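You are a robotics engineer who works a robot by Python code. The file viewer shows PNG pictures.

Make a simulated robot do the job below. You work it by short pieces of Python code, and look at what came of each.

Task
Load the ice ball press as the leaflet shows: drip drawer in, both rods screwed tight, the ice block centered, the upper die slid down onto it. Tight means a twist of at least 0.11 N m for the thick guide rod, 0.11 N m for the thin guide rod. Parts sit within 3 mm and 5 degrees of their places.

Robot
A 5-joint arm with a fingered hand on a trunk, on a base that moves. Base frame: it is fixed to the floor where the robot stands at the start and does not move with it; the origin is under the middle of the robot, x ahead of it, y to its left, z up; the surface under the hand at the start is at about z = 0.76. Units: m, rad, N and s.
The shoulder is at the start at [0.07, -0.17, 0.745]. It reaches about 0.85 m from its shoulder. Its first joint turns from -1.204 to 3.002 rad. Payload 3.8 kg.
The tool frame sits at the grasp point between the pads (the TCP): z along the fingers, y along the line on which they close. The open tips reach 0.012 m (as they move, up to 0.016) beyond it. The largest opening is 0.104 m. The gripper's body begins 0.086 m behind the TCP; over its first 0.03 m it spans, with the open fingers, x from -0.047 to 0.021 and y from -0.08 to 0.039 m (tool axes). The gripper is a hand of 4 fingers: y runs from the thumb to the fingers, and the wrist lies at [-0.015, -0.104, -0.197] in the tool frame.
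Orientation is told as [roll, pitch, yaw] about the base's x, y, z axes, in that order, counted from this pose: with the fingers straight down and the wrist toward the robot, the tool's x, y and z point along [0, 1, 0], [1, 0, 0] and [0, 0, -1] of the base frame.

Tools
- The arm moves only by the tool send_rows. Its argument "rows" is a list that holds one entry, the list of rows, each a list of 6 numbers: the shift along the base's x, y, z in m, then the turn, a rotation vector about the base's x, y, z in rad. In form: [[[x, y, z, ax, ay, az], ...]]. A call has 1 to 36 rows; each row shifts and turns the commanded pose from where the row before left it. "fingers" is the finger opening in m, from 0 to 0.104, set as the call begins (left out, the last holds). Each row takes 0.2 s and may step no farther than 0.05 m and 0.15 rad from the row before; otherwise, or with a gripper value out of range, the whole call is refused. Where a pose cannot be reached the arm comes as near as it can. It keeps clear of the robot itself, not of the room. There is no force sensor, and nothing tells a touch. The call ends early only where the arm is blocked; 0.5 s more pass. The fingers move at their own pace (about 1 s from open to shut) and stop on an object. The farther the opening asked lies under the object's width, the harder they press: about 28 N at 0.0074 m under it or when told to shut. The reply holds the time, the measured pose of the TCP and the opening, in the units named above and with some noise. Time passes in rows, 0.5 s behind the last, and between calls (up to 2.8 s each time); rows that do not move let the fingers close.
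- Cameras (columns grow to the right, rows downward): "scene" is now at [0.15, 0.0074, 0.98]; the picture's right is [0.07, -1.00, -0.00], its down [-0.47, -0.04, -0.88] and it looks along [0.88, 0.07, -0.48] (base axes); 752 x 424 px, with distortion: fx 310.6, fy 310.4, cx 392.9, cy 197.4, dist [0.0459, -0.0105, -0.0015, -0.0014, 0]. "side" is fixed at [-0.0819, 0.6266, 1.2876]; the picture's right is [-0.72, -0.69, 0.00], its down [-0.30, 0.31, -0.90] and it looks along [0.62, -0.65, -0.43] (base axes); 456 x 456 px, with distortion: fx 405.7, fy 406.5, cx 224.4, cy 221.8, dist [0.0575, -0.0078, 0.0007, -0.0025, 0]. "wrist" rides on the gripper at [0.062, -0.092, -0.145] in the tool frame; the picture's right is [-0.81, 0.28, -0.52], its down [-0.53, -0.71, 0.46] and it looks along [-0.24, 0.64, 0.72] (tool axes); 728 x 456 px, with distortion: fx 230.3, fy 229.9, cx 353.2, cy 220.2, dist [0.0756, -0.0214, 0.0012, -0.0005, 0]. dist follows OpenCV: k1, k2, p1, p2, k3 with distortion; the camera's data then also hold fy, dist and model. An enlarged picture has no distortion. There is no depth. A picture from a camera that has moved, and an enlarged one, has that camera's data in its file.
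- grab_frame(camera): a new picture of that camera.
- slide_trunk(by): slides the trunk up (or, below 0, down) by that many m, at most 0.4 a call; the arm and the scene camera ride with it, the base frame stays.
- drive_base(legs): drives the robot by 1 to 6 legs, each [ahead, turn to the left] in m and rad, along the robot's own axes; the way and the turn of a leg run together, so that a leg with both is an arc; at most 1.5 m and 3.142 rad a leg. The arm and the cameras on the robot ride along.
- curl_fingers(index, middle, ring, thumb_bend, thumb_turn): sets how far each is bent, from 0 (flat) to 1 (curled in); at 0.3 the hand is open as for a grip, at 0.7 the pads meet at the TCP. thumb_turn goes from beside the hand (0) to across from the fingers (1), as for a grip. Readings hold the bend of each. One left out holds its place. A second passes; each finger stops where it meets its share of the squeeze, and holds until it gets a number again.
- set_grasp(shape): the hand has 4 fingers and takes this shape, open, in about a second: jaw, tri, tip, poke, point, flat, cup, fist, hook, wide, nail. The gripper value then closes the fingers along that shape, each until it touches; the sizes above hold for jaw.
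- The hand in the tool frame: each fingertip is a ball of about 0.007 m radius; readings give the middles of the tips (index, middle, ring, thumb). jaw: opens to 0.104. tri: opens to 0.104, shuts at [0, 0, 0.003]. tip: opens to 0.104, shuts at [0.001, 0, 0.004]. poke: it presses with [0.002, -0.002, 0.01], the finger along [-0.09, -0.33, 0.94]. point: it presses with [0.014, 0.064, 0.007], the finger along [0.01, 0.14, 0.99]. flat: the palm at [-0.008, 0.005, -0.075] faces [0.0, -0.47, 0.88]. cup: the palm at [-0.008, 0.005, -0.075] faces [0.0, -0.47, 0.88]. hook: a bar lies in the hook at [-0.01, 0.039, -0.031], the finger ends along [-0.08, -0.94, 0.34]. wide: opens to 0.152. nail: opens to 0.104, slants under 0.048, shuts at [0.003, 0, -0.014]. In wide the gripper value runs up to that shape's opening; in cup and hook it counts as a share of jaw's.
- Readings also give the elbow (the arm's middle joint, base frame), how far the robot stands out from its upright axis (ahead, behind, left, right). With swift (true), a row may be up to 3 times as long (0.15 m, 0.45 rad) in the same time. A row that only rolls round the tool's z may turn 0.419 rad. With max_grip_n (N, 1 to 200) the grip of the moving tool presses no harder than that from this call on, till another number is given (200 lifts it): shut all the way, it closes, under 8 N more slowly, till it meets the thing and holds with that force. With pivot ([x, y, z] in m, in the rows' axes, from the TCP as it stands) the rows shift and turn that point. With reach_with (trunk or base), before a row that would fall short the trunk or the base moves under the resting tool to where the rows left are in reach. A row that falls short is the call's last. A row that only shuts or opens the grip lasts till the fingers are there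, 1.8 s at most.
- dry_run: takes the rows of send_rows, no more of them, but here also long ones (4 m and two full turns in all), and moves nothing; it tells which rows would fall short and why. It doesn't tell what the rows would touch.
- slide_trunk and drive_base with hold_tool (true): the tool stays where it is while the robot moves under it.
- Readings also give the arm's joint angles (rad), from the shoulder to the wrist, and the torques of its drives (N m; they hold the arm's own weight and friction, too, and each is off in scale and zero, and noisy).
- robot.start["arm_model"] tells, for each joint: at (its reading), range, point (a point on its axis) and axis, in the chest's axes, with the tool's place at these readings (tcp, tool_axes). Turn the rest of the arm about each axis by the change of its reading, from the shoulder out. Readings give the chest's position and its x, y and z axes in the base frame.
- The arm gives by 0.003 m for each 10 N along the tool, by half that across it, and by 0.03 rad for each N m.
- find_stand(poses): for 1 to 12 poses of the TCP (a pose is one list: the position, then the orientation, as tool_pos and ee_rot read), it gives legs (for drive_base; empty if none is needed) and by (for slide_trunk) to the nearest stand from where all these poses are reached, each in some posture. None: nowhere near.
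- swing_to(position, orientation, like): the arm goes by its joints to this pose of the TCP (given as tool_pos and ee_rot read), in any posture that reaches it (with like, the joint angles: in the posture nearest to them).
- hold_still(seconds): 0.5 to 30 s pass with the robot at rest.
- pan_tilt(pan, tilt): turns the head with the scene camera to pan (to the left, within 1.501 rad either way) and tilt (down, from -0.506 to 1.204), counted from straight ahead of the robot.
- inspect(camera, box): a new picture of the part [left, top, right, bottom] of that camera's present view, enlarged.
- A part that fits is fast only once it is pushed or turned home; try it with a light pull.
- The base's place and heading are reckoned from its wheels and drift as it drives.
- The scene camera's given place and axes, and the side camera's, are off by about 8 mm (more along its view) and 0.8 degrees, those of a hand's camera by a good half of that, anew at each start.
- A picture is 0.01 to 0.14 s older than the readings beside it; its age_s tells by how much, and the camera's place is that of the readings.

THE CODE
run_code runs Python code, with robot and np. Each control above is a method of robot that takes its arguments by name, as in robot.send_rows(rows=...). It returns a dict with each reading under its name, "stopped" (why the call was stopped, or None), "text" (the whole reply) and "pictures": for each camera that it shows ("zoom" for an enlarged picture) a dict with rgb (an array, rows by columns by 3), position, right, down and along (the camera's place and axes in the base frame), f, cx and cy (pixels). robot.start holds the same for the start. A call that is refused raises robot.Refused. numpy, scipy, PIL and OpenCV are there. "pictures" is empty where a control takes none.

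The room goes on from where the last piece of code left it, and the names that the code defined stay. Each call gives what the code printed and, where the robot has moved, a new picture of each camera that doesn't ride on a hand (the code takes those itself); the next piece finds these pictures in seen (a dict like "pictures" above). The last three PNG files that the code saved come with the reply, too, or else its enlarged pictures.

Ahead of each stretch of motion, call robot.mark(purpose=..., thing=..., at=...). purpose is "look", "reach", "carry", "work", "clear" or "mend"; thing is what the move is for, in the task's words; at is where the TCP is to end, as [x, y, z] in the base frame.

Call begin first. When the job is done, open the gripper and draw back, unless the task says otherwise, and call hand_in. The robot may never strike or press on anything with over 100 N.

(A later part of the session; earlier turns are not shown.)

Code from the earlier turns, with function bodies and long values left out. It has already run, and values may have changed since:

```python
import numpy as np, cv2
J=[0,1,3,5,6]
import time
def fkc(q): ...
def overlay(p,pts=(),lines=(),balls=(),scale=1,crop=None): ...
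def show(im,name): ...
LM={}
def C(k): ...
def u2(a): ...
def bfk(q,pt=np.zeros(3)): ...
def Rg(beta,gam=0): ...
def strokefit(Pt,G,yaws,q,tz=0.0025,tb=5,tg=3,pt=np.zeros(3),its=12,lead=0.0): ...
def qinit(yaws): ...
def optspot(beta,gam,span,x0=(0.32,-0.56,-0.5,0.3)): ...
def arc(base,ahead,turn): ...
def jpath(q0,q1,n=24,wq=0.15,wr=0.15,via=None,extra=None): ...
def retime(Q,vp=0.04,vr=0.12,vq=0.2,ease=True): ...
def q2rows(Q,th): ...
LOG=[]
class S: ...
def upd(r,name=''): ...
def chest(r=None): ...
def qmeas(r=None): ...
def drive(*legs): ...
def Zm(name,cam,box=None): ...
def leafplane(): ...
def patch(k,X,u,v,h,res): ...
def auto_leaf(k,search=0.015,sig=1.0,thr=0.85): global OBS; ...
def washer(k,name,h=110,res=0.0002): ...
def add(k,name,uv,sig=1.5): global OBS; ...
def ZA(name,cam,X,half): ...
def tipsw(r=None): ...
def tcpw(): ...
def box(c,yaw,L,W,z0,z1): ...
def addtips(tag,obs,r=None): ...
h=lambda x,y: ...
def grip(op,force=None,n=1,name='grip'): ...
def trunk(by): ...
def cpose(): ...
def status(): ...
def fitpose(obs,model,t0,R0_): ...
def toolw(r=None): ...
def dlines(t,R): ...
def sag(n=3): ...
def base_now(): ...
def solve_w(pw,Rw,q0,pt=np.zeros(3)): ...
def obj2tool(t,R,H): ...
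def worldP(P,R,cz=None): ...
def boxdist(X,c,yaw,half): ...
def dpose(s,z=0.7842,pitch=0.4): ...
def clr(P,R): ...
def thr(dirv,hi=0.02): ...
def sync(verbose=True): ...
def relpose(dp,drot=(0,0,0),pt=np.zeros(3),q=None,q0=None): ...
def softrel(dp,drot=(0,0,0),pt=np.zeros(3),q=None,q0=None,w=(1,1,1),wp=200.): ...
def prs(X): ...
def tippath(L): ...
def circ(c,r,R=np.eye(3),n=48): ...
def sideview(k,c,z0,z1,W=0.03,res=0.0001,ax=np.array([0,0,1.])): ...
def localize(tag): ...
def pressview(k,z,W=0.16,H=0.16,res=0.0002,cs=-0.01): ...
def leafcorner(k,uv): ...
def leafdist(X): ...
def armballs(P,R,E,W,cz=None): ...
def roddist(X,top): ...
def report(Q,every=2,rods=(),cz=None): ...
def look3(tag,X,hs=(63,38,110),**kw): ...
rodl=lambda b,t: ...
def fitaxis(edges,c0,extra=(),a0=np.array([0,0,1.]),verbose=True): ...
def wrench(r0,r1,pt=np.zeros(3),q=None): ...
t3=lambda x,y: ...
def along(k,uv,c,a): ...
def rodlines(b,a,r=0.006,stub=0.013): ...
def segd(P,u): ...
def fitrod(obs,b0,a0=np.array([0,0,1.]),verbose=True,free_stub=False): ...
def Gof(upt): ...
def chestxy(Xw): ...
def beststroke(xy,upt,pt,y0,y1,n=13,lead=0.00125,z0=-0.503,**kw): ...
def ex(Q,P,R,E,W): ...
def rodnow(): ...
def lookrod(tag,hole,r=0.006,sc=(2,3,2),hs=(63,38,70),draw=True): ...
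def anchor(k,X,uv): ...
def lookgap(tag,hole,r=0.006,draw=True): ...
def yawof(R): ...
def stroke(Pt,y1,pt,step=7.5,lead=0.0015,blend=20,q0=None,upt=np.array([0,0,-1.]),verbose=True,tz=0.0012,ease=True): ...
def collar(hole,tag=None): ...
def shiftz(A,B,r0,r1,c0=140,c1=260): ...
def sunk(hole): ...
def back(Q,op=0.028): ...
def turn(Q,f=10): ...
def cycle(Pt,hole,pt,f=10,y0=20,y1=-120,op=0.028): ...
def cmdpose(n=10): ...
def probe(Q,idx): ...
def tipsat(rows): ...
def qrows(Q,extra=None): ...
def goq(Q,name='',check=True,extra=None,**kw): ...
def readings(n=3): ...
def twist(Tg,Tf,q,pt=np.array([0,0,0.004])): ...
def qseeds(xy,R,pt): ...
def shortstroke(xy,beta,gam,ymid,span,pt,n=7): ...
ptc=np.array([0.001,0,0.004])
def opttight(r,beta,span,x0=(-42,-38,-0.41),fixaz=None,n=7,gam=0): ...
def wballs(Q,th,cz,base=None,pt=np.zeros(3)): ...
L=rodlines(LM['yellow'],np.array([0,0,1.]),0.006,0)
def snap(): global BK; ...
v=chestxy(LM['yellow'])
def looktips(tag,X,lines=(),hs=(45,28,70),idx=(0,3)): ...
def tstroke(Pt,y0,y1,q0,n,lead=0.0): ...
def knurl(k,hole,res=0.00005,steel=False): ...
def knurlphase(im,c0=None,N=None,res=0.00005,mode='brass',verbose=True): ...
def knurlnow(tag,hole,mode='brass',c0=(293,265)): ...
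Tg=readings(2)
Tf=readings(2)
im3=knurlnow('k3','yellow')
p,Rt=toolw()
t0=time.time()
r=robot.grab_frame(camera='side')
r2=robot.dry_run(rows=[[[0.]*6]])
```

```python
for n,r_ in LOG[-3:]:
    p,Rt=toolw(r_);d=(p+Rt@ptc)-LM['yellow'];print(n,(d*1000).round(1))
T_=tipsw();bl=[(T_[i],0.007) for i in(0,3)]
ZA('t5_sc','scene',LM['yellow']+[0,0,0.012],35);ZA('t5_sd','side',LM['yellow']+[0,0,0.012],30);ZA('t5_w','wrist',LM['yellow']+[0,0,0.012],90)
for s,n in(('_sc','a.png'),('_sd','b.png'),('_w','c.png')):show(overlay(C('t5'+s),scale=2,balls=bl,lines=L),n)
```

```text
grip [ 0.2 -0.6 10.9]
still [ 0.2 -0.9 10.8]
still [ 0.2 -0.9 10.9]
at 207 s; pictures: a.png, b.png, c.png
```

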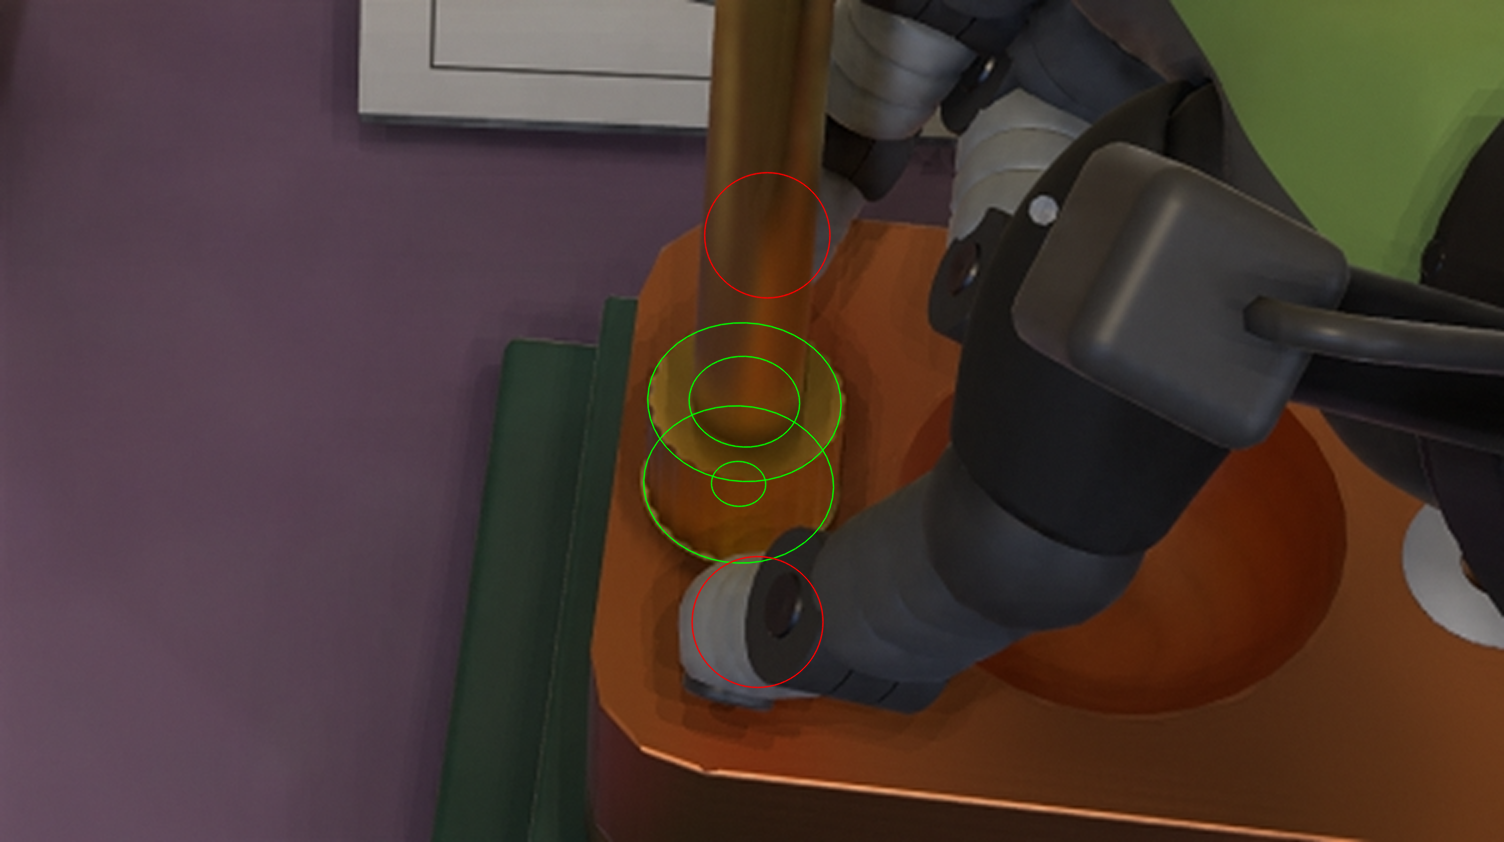

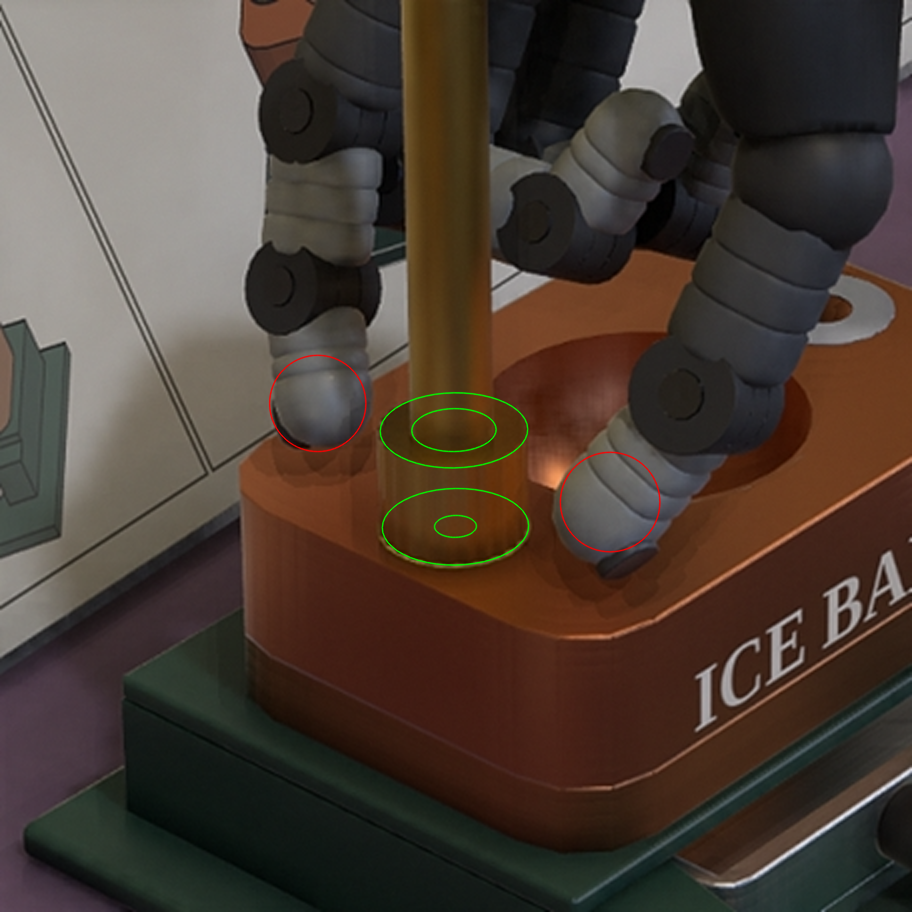

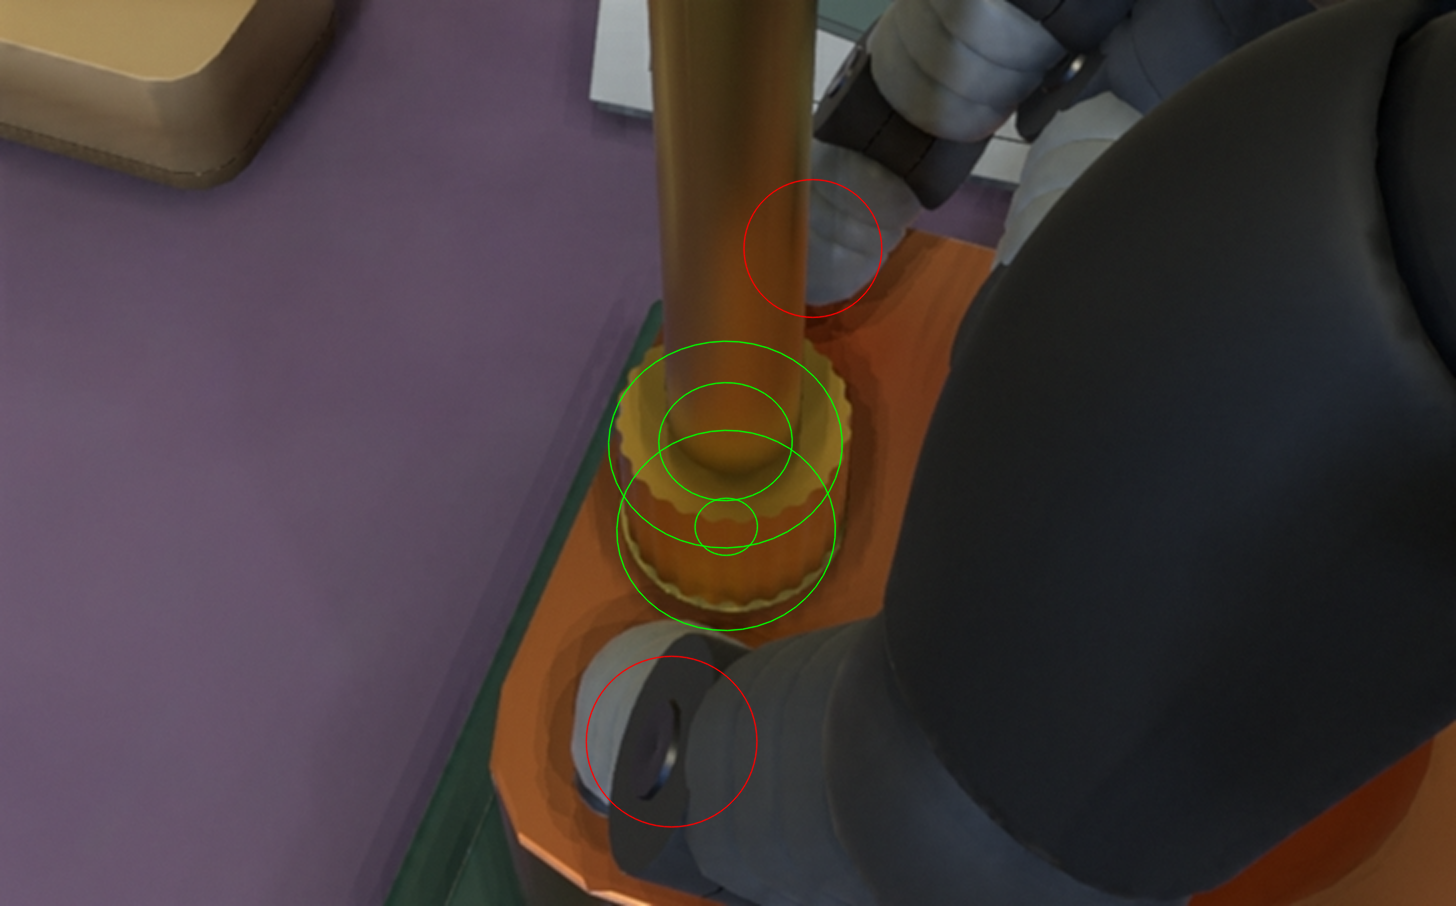

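```python
ptc=np.array([0.0002,0,0.0034])
def tplan(Pt,y0,ys,q0,off0=0.0005,k=0.00017):
    Q=[q0];B=[]
    for y in ys:
        tg=Pt+u2(np.radians(y+90))*(off0+k*(y0-y))
        q,b=strokefit(tg,Rg(30,0),np.radians([y]),Q[-1][None],pt=ptc,its=25,tz=0.0005,tb=3,tg=2);Q.append(q[0]);B.append(b[0]*[.3,.3,.5,3,2,.5])
    print('err',np.abs(B).max(0).round(2));return np.array(Q)
Pc=bfk(S.q[None],ptc)[0][0];ya=np.degrees(yawof(fkc(S.q)[1]))
Pt=np.array([v[0],v[1],Pc[2]]);print(Pc,Pt,ya)
Qc=tplan(Pt,ya,[ya],S.q,off0=0.001);print(q2rows(Qc,cpose()[1]))
robot.mark(purpose='work',thing='thick guide rod (tighten)',at=[0.458,0.090,0.840])
goq(Qc,'centre');p,Rt=toolw();print(((p+Rt@ptc-LM['yellow'])*1000).round(1))
grip(0.0,200)
p,Rt=toolw();print(((p+Rt@ptc-LM['yellow'])*1000).round(1))
im4=knurlnow('k4','yellow')
looktips('t6',LM['yellow']+[0,0,0.012],L)
```

```text
[ 0.3938 -0.343  -0.3986] [ 0.3945 -0.3423 -0.3986] -47.03083253662624
err [0.01 0.   0.   2.14 1.1  0.  ]
[[-0.0002  0.002  -0.      0.0057 -0.003  -0.0003]]
t 207.8 tcp [0.458  0.0931 0.8409] rpy [32.2 -1.   5.5] open 0.0388 | cz 1.2366 (1.2361) th 52.21 | meas-cmd [1.5 1.6 0.1] [0.04 0.13 0.34] dq [-0.006  0.014 -0.002  0.011  0.013] tau [0.42 9.18 1.84 0.37 0.1 ]
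[ 2.   1.6 11.7]
t 209.7 tcp [0.4571 0.0935 0.8404] rpy [32.3 -0.9  5.6] open 0.0152 | cz 1.2366 (1.2356) th 52.21 | meas-cmd [ 0.6  1.8 -0.4] [0.15 0.26 0.4 ] dq [-0.006  0.012 -0.002  0.013  0.01 ] tau [ 0.26  8.26  1.24 -0.39  0.01]
   tips [[0.0008, 0.0144, 0.0033], [-0.0082, -0.0041, -0.0535], [-0.0255, -0.0067, -0.0609], [-0.0007, -0.0136, 0.0016]] [0.64, 0.97, 0.99, 0.64, 1.0]
[ 1.1  2.  11.2]
centre [287.9 267. ] r 10.88 mm used 153 N 24 amp 1.3 phase cw 8.8 of 15.0
at 210 s; pictures: scene, side, a.png, b.png, c.png
```

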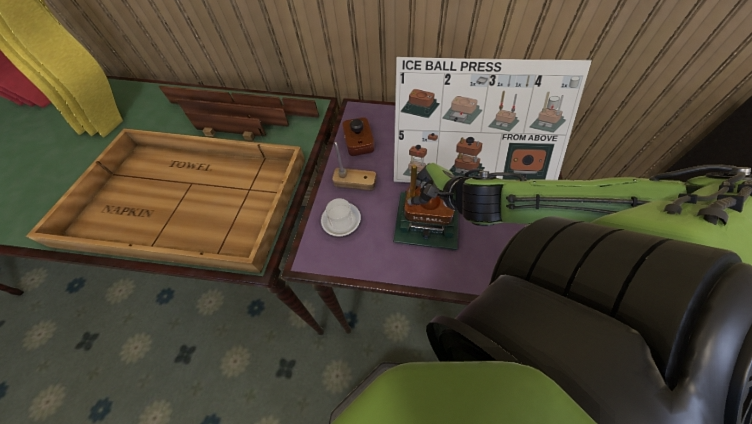

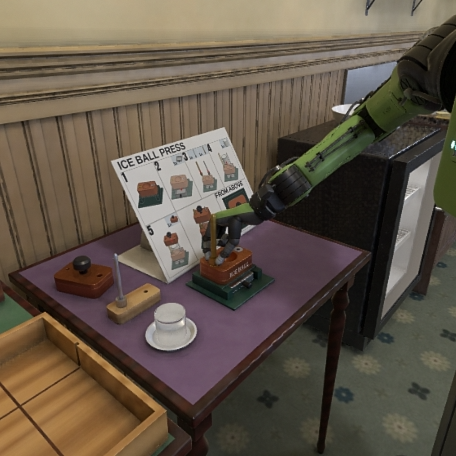

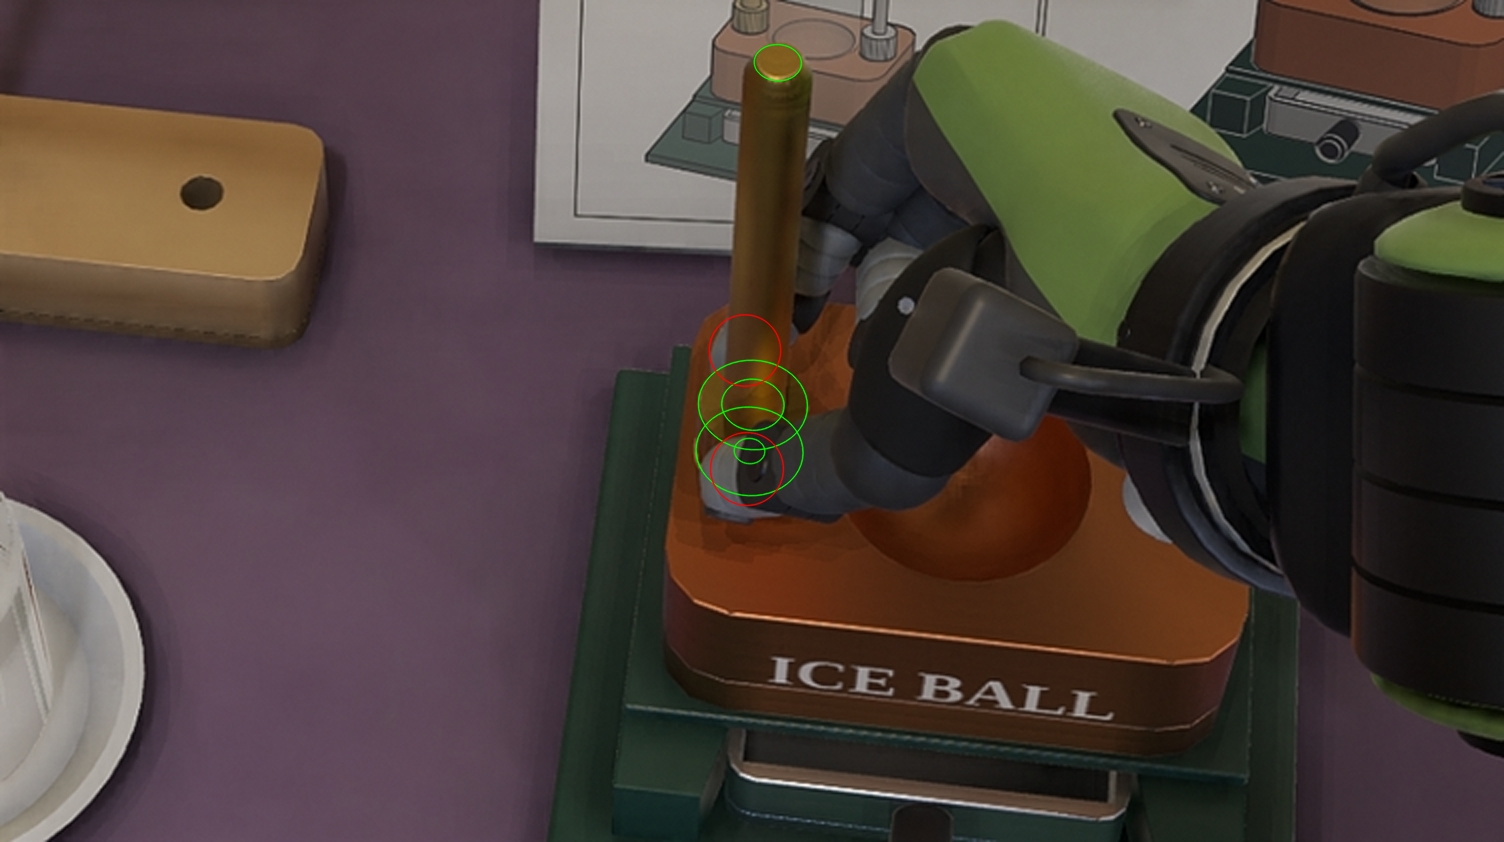

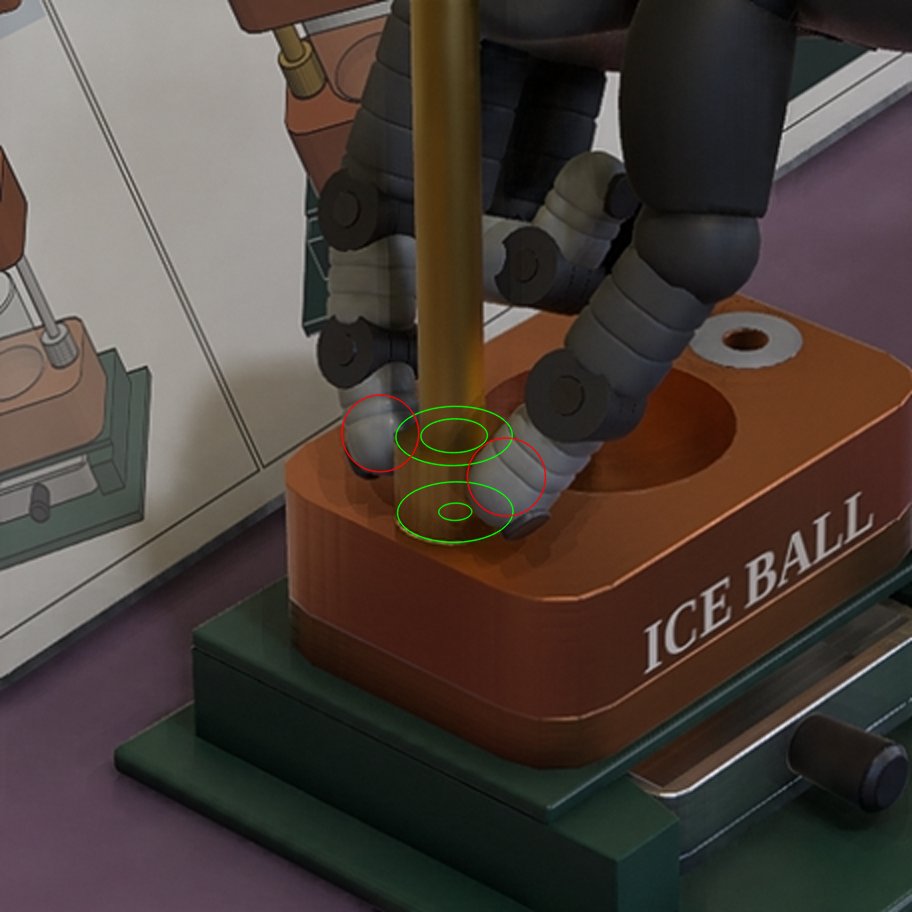

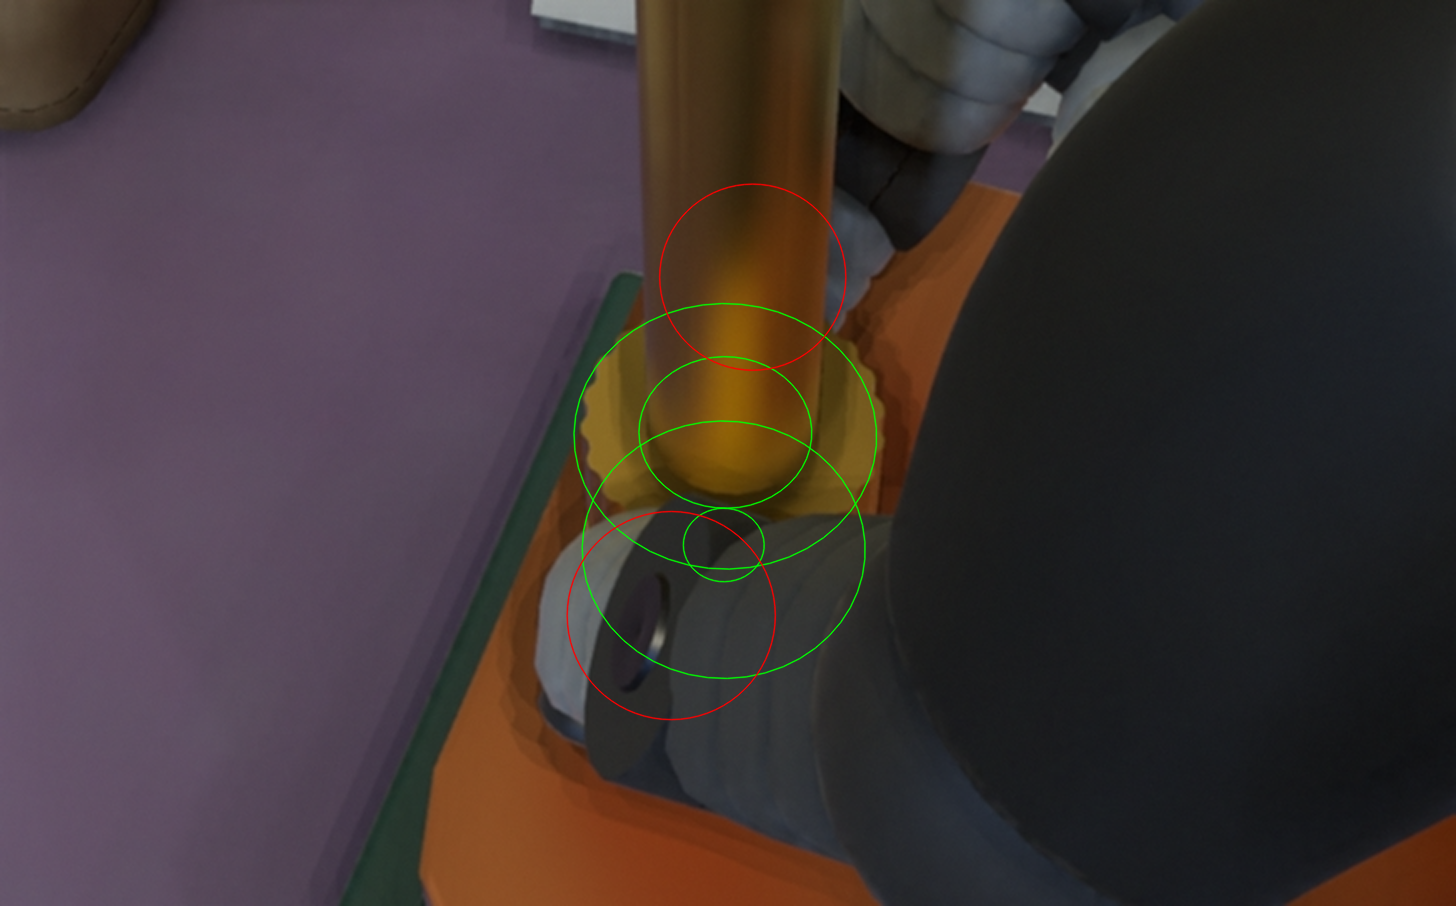

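```python
Q3=tplan(Pt,ya,[ya-4,ya-10,ya-14],S.q,off0=0.001,k=0.00003)
goq(Q3,'twist');print(S.r['fingertips'],S.r['bend'],S.r['opening'])
p,Rt=toolw();print(((p+Rt@ptc-LM['yellow'])*1000).round(1))
Tg=readings(2);print(Tg,S.r['fingertips'])
im5=knurlnow('k5','yellow');show(np.hstack([im4,im5]),'a.png')
```

```text
err [0.   0.   0.   1.9  1.15 0.01]
t 210.8 tcp [0.4568 0.0936 0.8406] rpy [30.1 -0.1 -8.1] open 0.0146 | cz 1.2366 (1.2357) th 52.21 | meas-cmd [ 0.5  1.2 -0.3] [ 0.04 -0.02  0.69] dq [-0.007  0.009  0.     0.014  0.003] tau [-0.98  7.13  1.5  -0.67 -0.12]
[[0.0007, 0.0147, 0.0035], [-0.0077, -0.0028, -0.0576], [-0.025, -0.0049, -0.0654], [-0.0015, -0.0128, 0.0029]] [0.64, 1.0, 1.0, 0.64, 1.0] 0.0146
[ 1.2  2.  11.3]
[[-0.98  7.13  1.5  -0.67 -0.12]
 [-0.98  7.14  2.01 -0.36 -0.07]
 [-1.17  8.07  2.2  -0.2   0.04]] [[0.0007, 0.0147, 0.0035], [-0.0077, -0.0028, -0.0576], [-0.0249, -0.0039, -0.0657], [-0.0029, -0.0138, 0.0018]]
centre [325.7 280.2] r 10.47 mm used 204 N 24 amp 4.4 phase cw 4.2 of 15.0
at 212 s; pictures: scene, side, a.png
```

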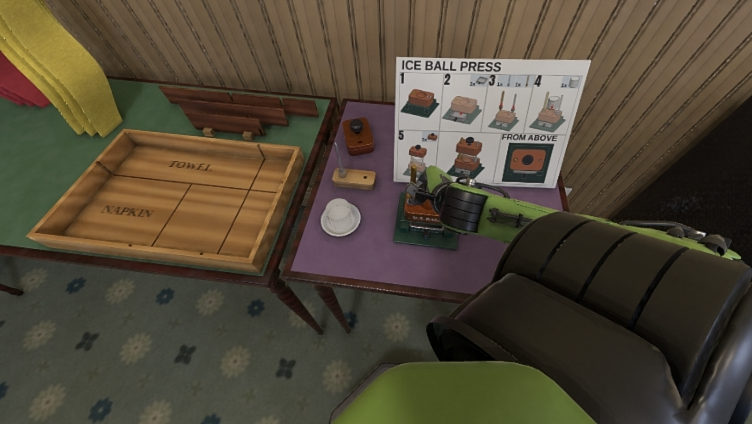

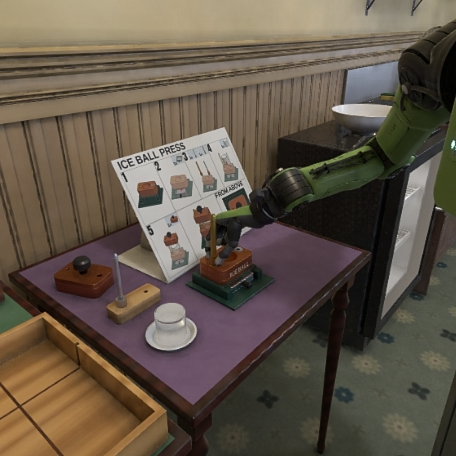

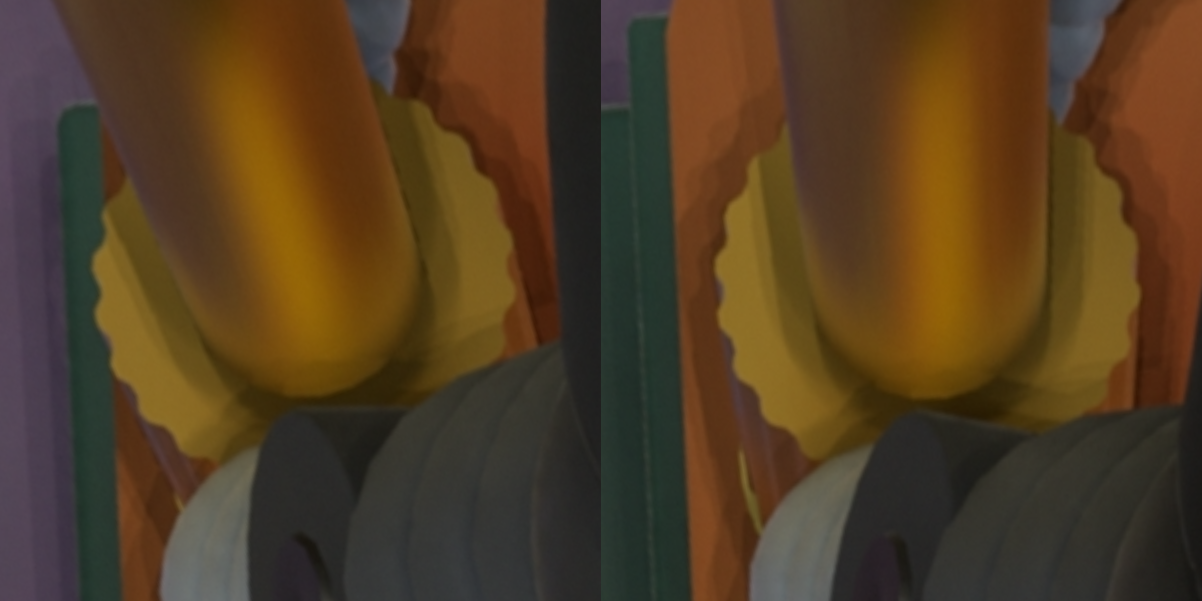

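```python
prev=None
for i,(n,r_) in enumerate(LOG):
    if 'joint torques' not in r_: continue
    q=qmeas(r_);R=fkc(q)[1];g=R.T@[0,0,-1.];dq=q-prev if prev is not None else 0*q;prev=q
    print('%3d %-8s'%(i,n[:8]),'op %.3f'%r_['opening'],'q',q.round(2),'dq45',dq[3:].round(2),'g',g.round(2),'tau',np.array(r_['joint torques'])[J])
```

```text
-0.79 -0.05]
 19 clear dr op 0.000 q [-0.94  1.87  2.26 -0.23  1.17] dq45 [-0.04 -0.01] g [0.04 0.   1.  ] tau [5.58 6.81 0.31 0.35 0.11]
 20 trunk    op 0.000 q [-0.94  1.86  2.26 -0.23  1.17] dq45 [ 0. -0.] g [0.03 0.   1.  ] tau [6.12 6.6  1.02 0.2  0.16]
 21 drive    op 0.000 q [-0.94  1.87  2.26 -0.23  1.17] dq45 [-0.  0.] g [0.04 0.   1.  ] tau [5.69 6.21 0.48 0.29 0.1 ]
 22 to thick op 0.036 q [-0.03  0.59  1.62 -1.32  1.19] dq45 [-1.09  0.02] g [0. 0. 1.] tau [6.04 9.03 2.98 0.33 0.05]
 23 trunk    op 0.036 q [-0.03  0.59  1.63 -1.32  1.19] dq45 [0. 0.] g [ 0. -0.  1.] tau [5.62 8.17 3.25 0.39 0.09]
 24 grip     op 0.003 q [-0.03  0.6   1.62 -1.32  1.18] dq45 [-0. -0.] g [0.01 0.   1.  ] tau [7.49 8.12 5.19 1.13 0.33]
 25 ease     op 0.025 q [-0.03  0.59  1.62 -1.32  1.19] dq45 [0.01 0.  ] g [0. 0. 1.] tau [5.1  8.82 3.2  0.27 0.11]
 26 grip     op 0.000 q [-0.03  0.59  1.62 -1.32  1.19] dq45 [0. 0.] g [0. 0. 1.] tau [5.9  8.5  3.47 0.28 0.1 ]
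 27 trunk    op 0.003 q [-0.03  0.59  1.62 -1.32  1.19] dq45 [0. 0.] g [0. 0. 1.] tau [5.76 9.56 3.96 0.22 0.1 ]
 28 thick ro op 0.002 q [-0.93  1.26  1.72  0.04  0.96] dq45 [ 1.35 -0.23] g [ 0.05 -0.07  1.  ] tau [-0.63  8.41  0.35  0.56  0.16]
 29 centre   op 0.002 q [-0.93  1.24  1.71  0.06  0.95] dq45 [ 0.02 -0.01] g [ 0.05 -0.08  1.  ] tau [0.4  8.68 0.96 0.42 0.12]
 30 trunk    op 0.002 q [-0.93  1.25  1.71  0.06  0.96] dq45 [0.   0.01] g [ 0.05 -0.08  1.  ] tau [0.25 7.75 0.09 0.52 0.04]
 31 trunk    op 0.002 q [-0.93  1.25  1.71  0.06  0.96] dq45 [-0.  0.] g [ 0.05 -0.08  1.  ] tau [-0.85  7.18  0.56  0.59  0.09]
 32 stroke 1 op 0.004 q [-0.22  0.59  1.84 -1.92  2.06] dq45 [-1.97  1.1 ] g [-0.01 -0.01  1.  ] tau [ 0.14  7.43  1.82 -1.25  0.03]
 33 back     op 0.030 q [-0.94  1.25  1.75 -0.02  0.92] dq45 [ 1.89 -1.13] g [ 0.09 -0.05  0.99] tau [-0.54  8.04  0.77  0.28  0.16]
 34 grip     op 0.006 q [-0.94  1.25  1.75 -0.02  0.92] dq45 [-0.  0.] g [ 0.09 -0.05  0.99] tau [0.19 7.91 0.36 0.5  0.04]
 35 stroke   op 0.004 q [-0.19  0.57  1.81 -1.95  2.12] dq45 [-1.93  1.19] g [-0.01 -0.02  1.  ] tau [ 0.84  8.54  1.83 -1.29  0.07]
 36 back     op 0.030 q [-0.93  1.25  1.75 -0.03  0.92] dq45 [ 1.92 -1.19] g [ 0.1  -0.05  0.99] tau [-0.63  8.43  0.17  0.43  0.14]
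 37 grip     op 0.006 q [-0.93  1.25  1.75 -0.02  0.92] dq45 [0. 0.] g [ 0.09 -0.05  0.99] tau [ 0.44  8.31 -0.13  0.35  0.06]
 38 stroke   op 0.005 q [-0.2   0.58  1.81 -1.95  2.12] dq45 [-1.93  1.19] g [-0.01 -0.02  1.  ] tau [ 1.75  7.92  3.26 -0.57  0.07]
 39 back     op 0.030 q [-0.93  1.25  1.75 -0.02  0.92] dq45 [ 1.93 -1.2 ] g [ 0.1  -0.05  0.99] tau [-0.93  8.28  0.72  0.3   0.13]
 40 grip     op 0.006 q [-0.93  1.25  1.75 -0.02  0.92] dq45 [-0.  0.] g [ 0.09 -0.05  0.99] tau [-0.18  8.24  0.49  0.34  0.13]
 41 stroke   op 0.004 q [-0.19  0.57  1.8  -1.94  2.11] dq45 [-1.92  1.19] g [-0.01 -0.02  1.  ] tau [ 3.34  8.48  2.87 -0.41  0.18]
 42 back     op 0.029 q [-0.93  1.26  1.76 -0.02  0.92] dq45 [ 1.92 -1.19] g [ 0.1  -0.05  0.99] tau [-0.96  8.31  0.36  0.47  0.14]
 43 grip     op 0.005 q [-0.94  1.26  1.75 -0.02  0.92] dq45 [0. 0.] g [ 0.1  -0.05  0.99] tau [-0.12  7.46  0.62  0.37  0.09]
 44 stroke   op 0.004 q [-0.19  0.58  1.81 -1.95  2.11] dq45 [-1.93  1.18] g [-0.01 -0.02  1.  ] tau [ 3.04  9.39  3.27 -0.32  0.12]
 45 back     op 0.027 q [-0.93  1.26  1.75 -0.02  0.92] dq45 [ 1.93 -1.19] g [ 0.1  -0.05  0.99] tau [0.02 7.3  0.25 0.34 0.12]
 46 grip     op 0.001 q [-0.93  1.26  1.75 -0.02  0.92] dq45 [0. 0.] g [ 0.1  -0.05  0.99] tau [-0.22  8.21  0.59  0.48  0.16]
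 47 stroke   op 0.002 q [-0.19  0.58  1.82 -1.96  2.11] dq45 [-1.94  1.19] g [-0.01 -0.02  1.  ] tau [4.43 9.73 4.1  0.18 0.25]
 48 back     op 0.028 q [-0.93  1.25  1.76 -0.06  1.01] dq45 [ 1.9 -1.1] g [ 0.06 -0.04  1.  ] tau [-0.42  7.43  0.25  0.4   0.16]
 49 grip     op 0.003 q [-0.93  1.25  1.76 -0.06  1.01] dq45 [0. 0.] g [ 0.06 -0.04  1.  ] tau [0.26 7.74 0.57 0.61 0.08]
 50 stroke   op 0.001 q [-0.19  0.57  1.81 -1.96  2.1 ] dq45 [-1.9   1.09] g [-0.01 -0.02  1.  ] tau [4.91 8.78 3.22 0.47 0.27]
 51 back     op 0.027 q [-0.93  1.25  1.76 -0.07  1.01] dq45 [ 1.89 -1.1 ] g [ 0.06 -0.04  1.  ] tau [-0.06  8.35  0.48  0.33  0.15]
 52 grip     op 0.001 q [-0.93  1.25  1.76 -0.07  1.01] dq45 [-0.  0.] g [ 0.06 -0.04  1.  ] tau [0.18 8.42 0.51 0.24 0.08]
 53 stroke   op 0.000 q [-0.19  0.58  1.81 -1.96  2.11] dq45 [-1.89  1.1 ] g [-0.01 -0.02  1.  ] tau [3.98 8.88 3.01 0.05 0.22]
 54 back     op 0.026 q [-0.93  1.25  1.76 -0.06  1.01] dq45 [ 1.9 -1.1] g [ 0.06 -0.04  1.  ] tau [0.2  7.78 0.47 0.4  0.1 ]
 55 grip     op 0.003 q [-0.93  1.25  1.76 -0.06  1.01] dq45 [-0.  0.] g [ 0.06 -0.04  1.  ] tau [0.07 8.52 0.82 0.31 0.16]
 56 stroke   op 0.000 q [-0.19  0.57  1.8  -1.96  2.1 ] dq45 [-1.9   1.09] g [-0.   -0.02  1.  ] tau [ 4.17 11.22  2.97 -0.51  0.38]
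 57 still    op 0.000 q [-0.19  0.58  1.8  -1.96  2.1 ] dq45 [0. 0.] g [-0.   -0.02  1.  ] tau [ 2.61 11.24  3.21 -0.57  0.35]
 58 still    op 0.000 q [-0.19  0.58  1.8  -1.96  2.1 ] dq45 [0. 0.] g [-0.   -0.02  1.  ] tau [ 3.18 11.07  3.1  -0.69  0.33]
 59 still    op 0.000 q [-0.19  0.58  1.81 -1.96  2.1 ] dq45 [0. 0.] g [-0.01 -0.02  1.  ] tau [ 2.88 11.16  3.07 -0.68  0.3 ]
 60 release  op 0.030 q [-0.19  0.58  1.8  -1.95  2.11] dq45 [0.01 0.01] g [-0.01 -0.02  1.  ] tau [ 2.92  7.58  2.48 -0.19  0.07]
 61 still    op 0.030 q [-0.19  0.58  1.8  -1.95  2.11] dq45 [0. 0.] g [-0.01 -0.02  1.  ] tau [ 2.59  7.38  2.87 -0.26  0.1 ]
 62 still    op 0.030 q [-0.19  0.58  1.8  -1.95  2.11] dq45 [0. 0.] g [-0.01 -0.02  1.  ] tau [ 2.69  7.97  2.85 -0.24  0.09]
 63 still    op 0.030 q [-0.19  0.58  1.8  -1.95  2.11] dq45 [0. 0.] g [-0.01 -0.02  1.  ] tau [ 2.81  8.13  3.28 -0.26  0.07]
 64 lift     op 0.038 q [-0.81  1.49  1.95 -0.1   1.98] dq45 [ 1.84 -0.13] g [-0.5  -0.02  0.87] tau [3.68 9.06 0.07 0.37 0.14]
 65 shape    op 0.096 q [-0.81  1.49  1.95 -0.11  1.98] dq45 [-0.  0.] g [-0.5  -0.02  0.87] tau [3.24 8.35 0.43 0.26 0.06]
 66 drive    op 0.097 q [-0.81  1.49  1.95 -0.11  1.98] dq45 [ 0. -0.] g [-0.5  -0.02  0.87] tau [3.01 9.29 0.55 0.24 0.1 ]
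 67 narrow   op 0.065 q [-0.81  1.5   1.94 -0.1   1.98] dq45 [0.   0.01] g [-0.5  -0.02  0.87] tau [3.31 8.83 0.32 0.29 0.03]
 68 trunk    op 0.038 q [-0.81  1.5   1.94 -0.1   1.98] dq45 [-0.  0.] g [-0.5  -0.02  0.87] tau [ 2.88  8.36  0.24  0.26 -0.01]
 69 grip     op 0.014 q [-0.81  1.49  1.94 -0.1   1.98] dq45 [ 0.   -0.01] g [-0.49 -0.02  0.87] tau [3.42 8.94 1.27 0.86 0.15]
 70 twist    op 0.014 q [-0.74  1.29  2.14 -0.61  2.11] dq45 [-0.51  0.14] g [-0.52 -0.    0.86] tau [1.27 8.92 1.36 0.27 0.13]
 71 twist    op 0.013 q [-0.67  1.13  2.2  -0.8   2.06] dq45 [-0.19 -0.06] g [-0.52 -0.01  0.85] tau [3.17 8.18 4.34 1.23 0.25]
 72 still    op 0.013 q [-0.67  1.13  2.2  -0.8   2.06] dq45 [0. 0.] g [-0.53 -0.01  0.85] tau [2.77 8.44 4.59 1.59 0.38]
 73 still    op 0.013 q [-0.67  1.13  2.2  -0.8   2.06] dq45 [0. 0.] g [-0.52 -0.01  0.85] tau [2.73 8.8  4.29 1.69 0.31]
 74 grip     op 0.038 q [-0.67  1.13  2.2  -0.8   2.06] dq45 [0.   0.01] g [-0.53 -0.01  0.85] tau [0.41 8.93 1.87 0.28 0.12]
 75 still    op 0.039 q [-0.67  1.13  2.2  -0.8   2.06] dq45 [0. 0.] g [-0.53 -0.01  0.85] tau [0.92 8.44 2.21 0.26 0.06]
 76 still    op 0.039 q [-0.67  1.13  2.2  -0.8   2.06] dq45 [0. 0.] g [-0.53 -0.01  0.85] tau [1.13 8.69 2.39 0.22 0.05]
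 77 centre   op 0.039 q [-0.66  1.11  2.2  -0.8   2.04] dq45 [ 0.   -0.02] g [-0.53 -0.02  0.85] tau [0.42 9.18 1.84 0.37 0.1 ]
 78 grip     op 0.015 q [-0.66  1.11  2.2  -0.8   2.04] dq45 [ 0. -0.] g [-0.53 -0.02  0.85] tau [ 0.26  8.26  1.24 -0.39  0.01]
 79 twist    op 0.015 q [-0.51  0.86  2.27 -1.14  1.91] dq45 [-0.34 -0.13] g [-0.5  -0.    0.86] tau [-0.98  7.13  1.5  -0.67 -0.12]
 80 still    op 0.015 q [-0.51  0.86  2.27 -1.15  1.91] dq45 [-0.  0.] g [-0.5  -0.    0.86] tau [-0.98  7.14  2.01 -0.36 -0.07]
 81 still    op 0.015 q [-0.51  0.86  2.27 -1.15  1.91] dq45 [0. 0.] g [-0.5  -0.    0.86] tau [-1.17  8.07  2.2  -0.2   0.04]
at 212 s; pictures: none, as the robot has not moved
```

```python
for i in range(3):
    upd(robot.hold_still(seconds=0.5),'still');p,Rt=toolw()
    print(S.r['clock'],np.array(S.r['joint torques'])[J],np.array(S.r['fingertips'])[[0,3]].round(4).tolist(),((p+Rt@ptc-LM['yellow'])*1000).round(1))
looktips('t7',LM['yellow']+[0,0,0.012],L)
```

```text
212.3 [-1.1   8.13  2.31 -0.17  0.07] [[0.0007, 0.0147, 0.0035], [-0.0013, -0.0143, 0.0028]] [ 1.2  1.8 11.2]
212.8 [-0.31  8.23  2.47 -0.13  0.1 ] [[0.0007, 0.0147, 0.0035], [-0.0013, -0.0143, 0.0028]] [-0.1  0.6 10.9]
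213.3 [-0.03  7.95  2.37 -0.14  0.13] [[0.0007, 0.0147, 0.0035], [-0.0013, -0.0143, 0.0028]] [-0.1  0.6 10.9]
at 213 s; pictures: scene, side, a.png, b.png, c.png
```

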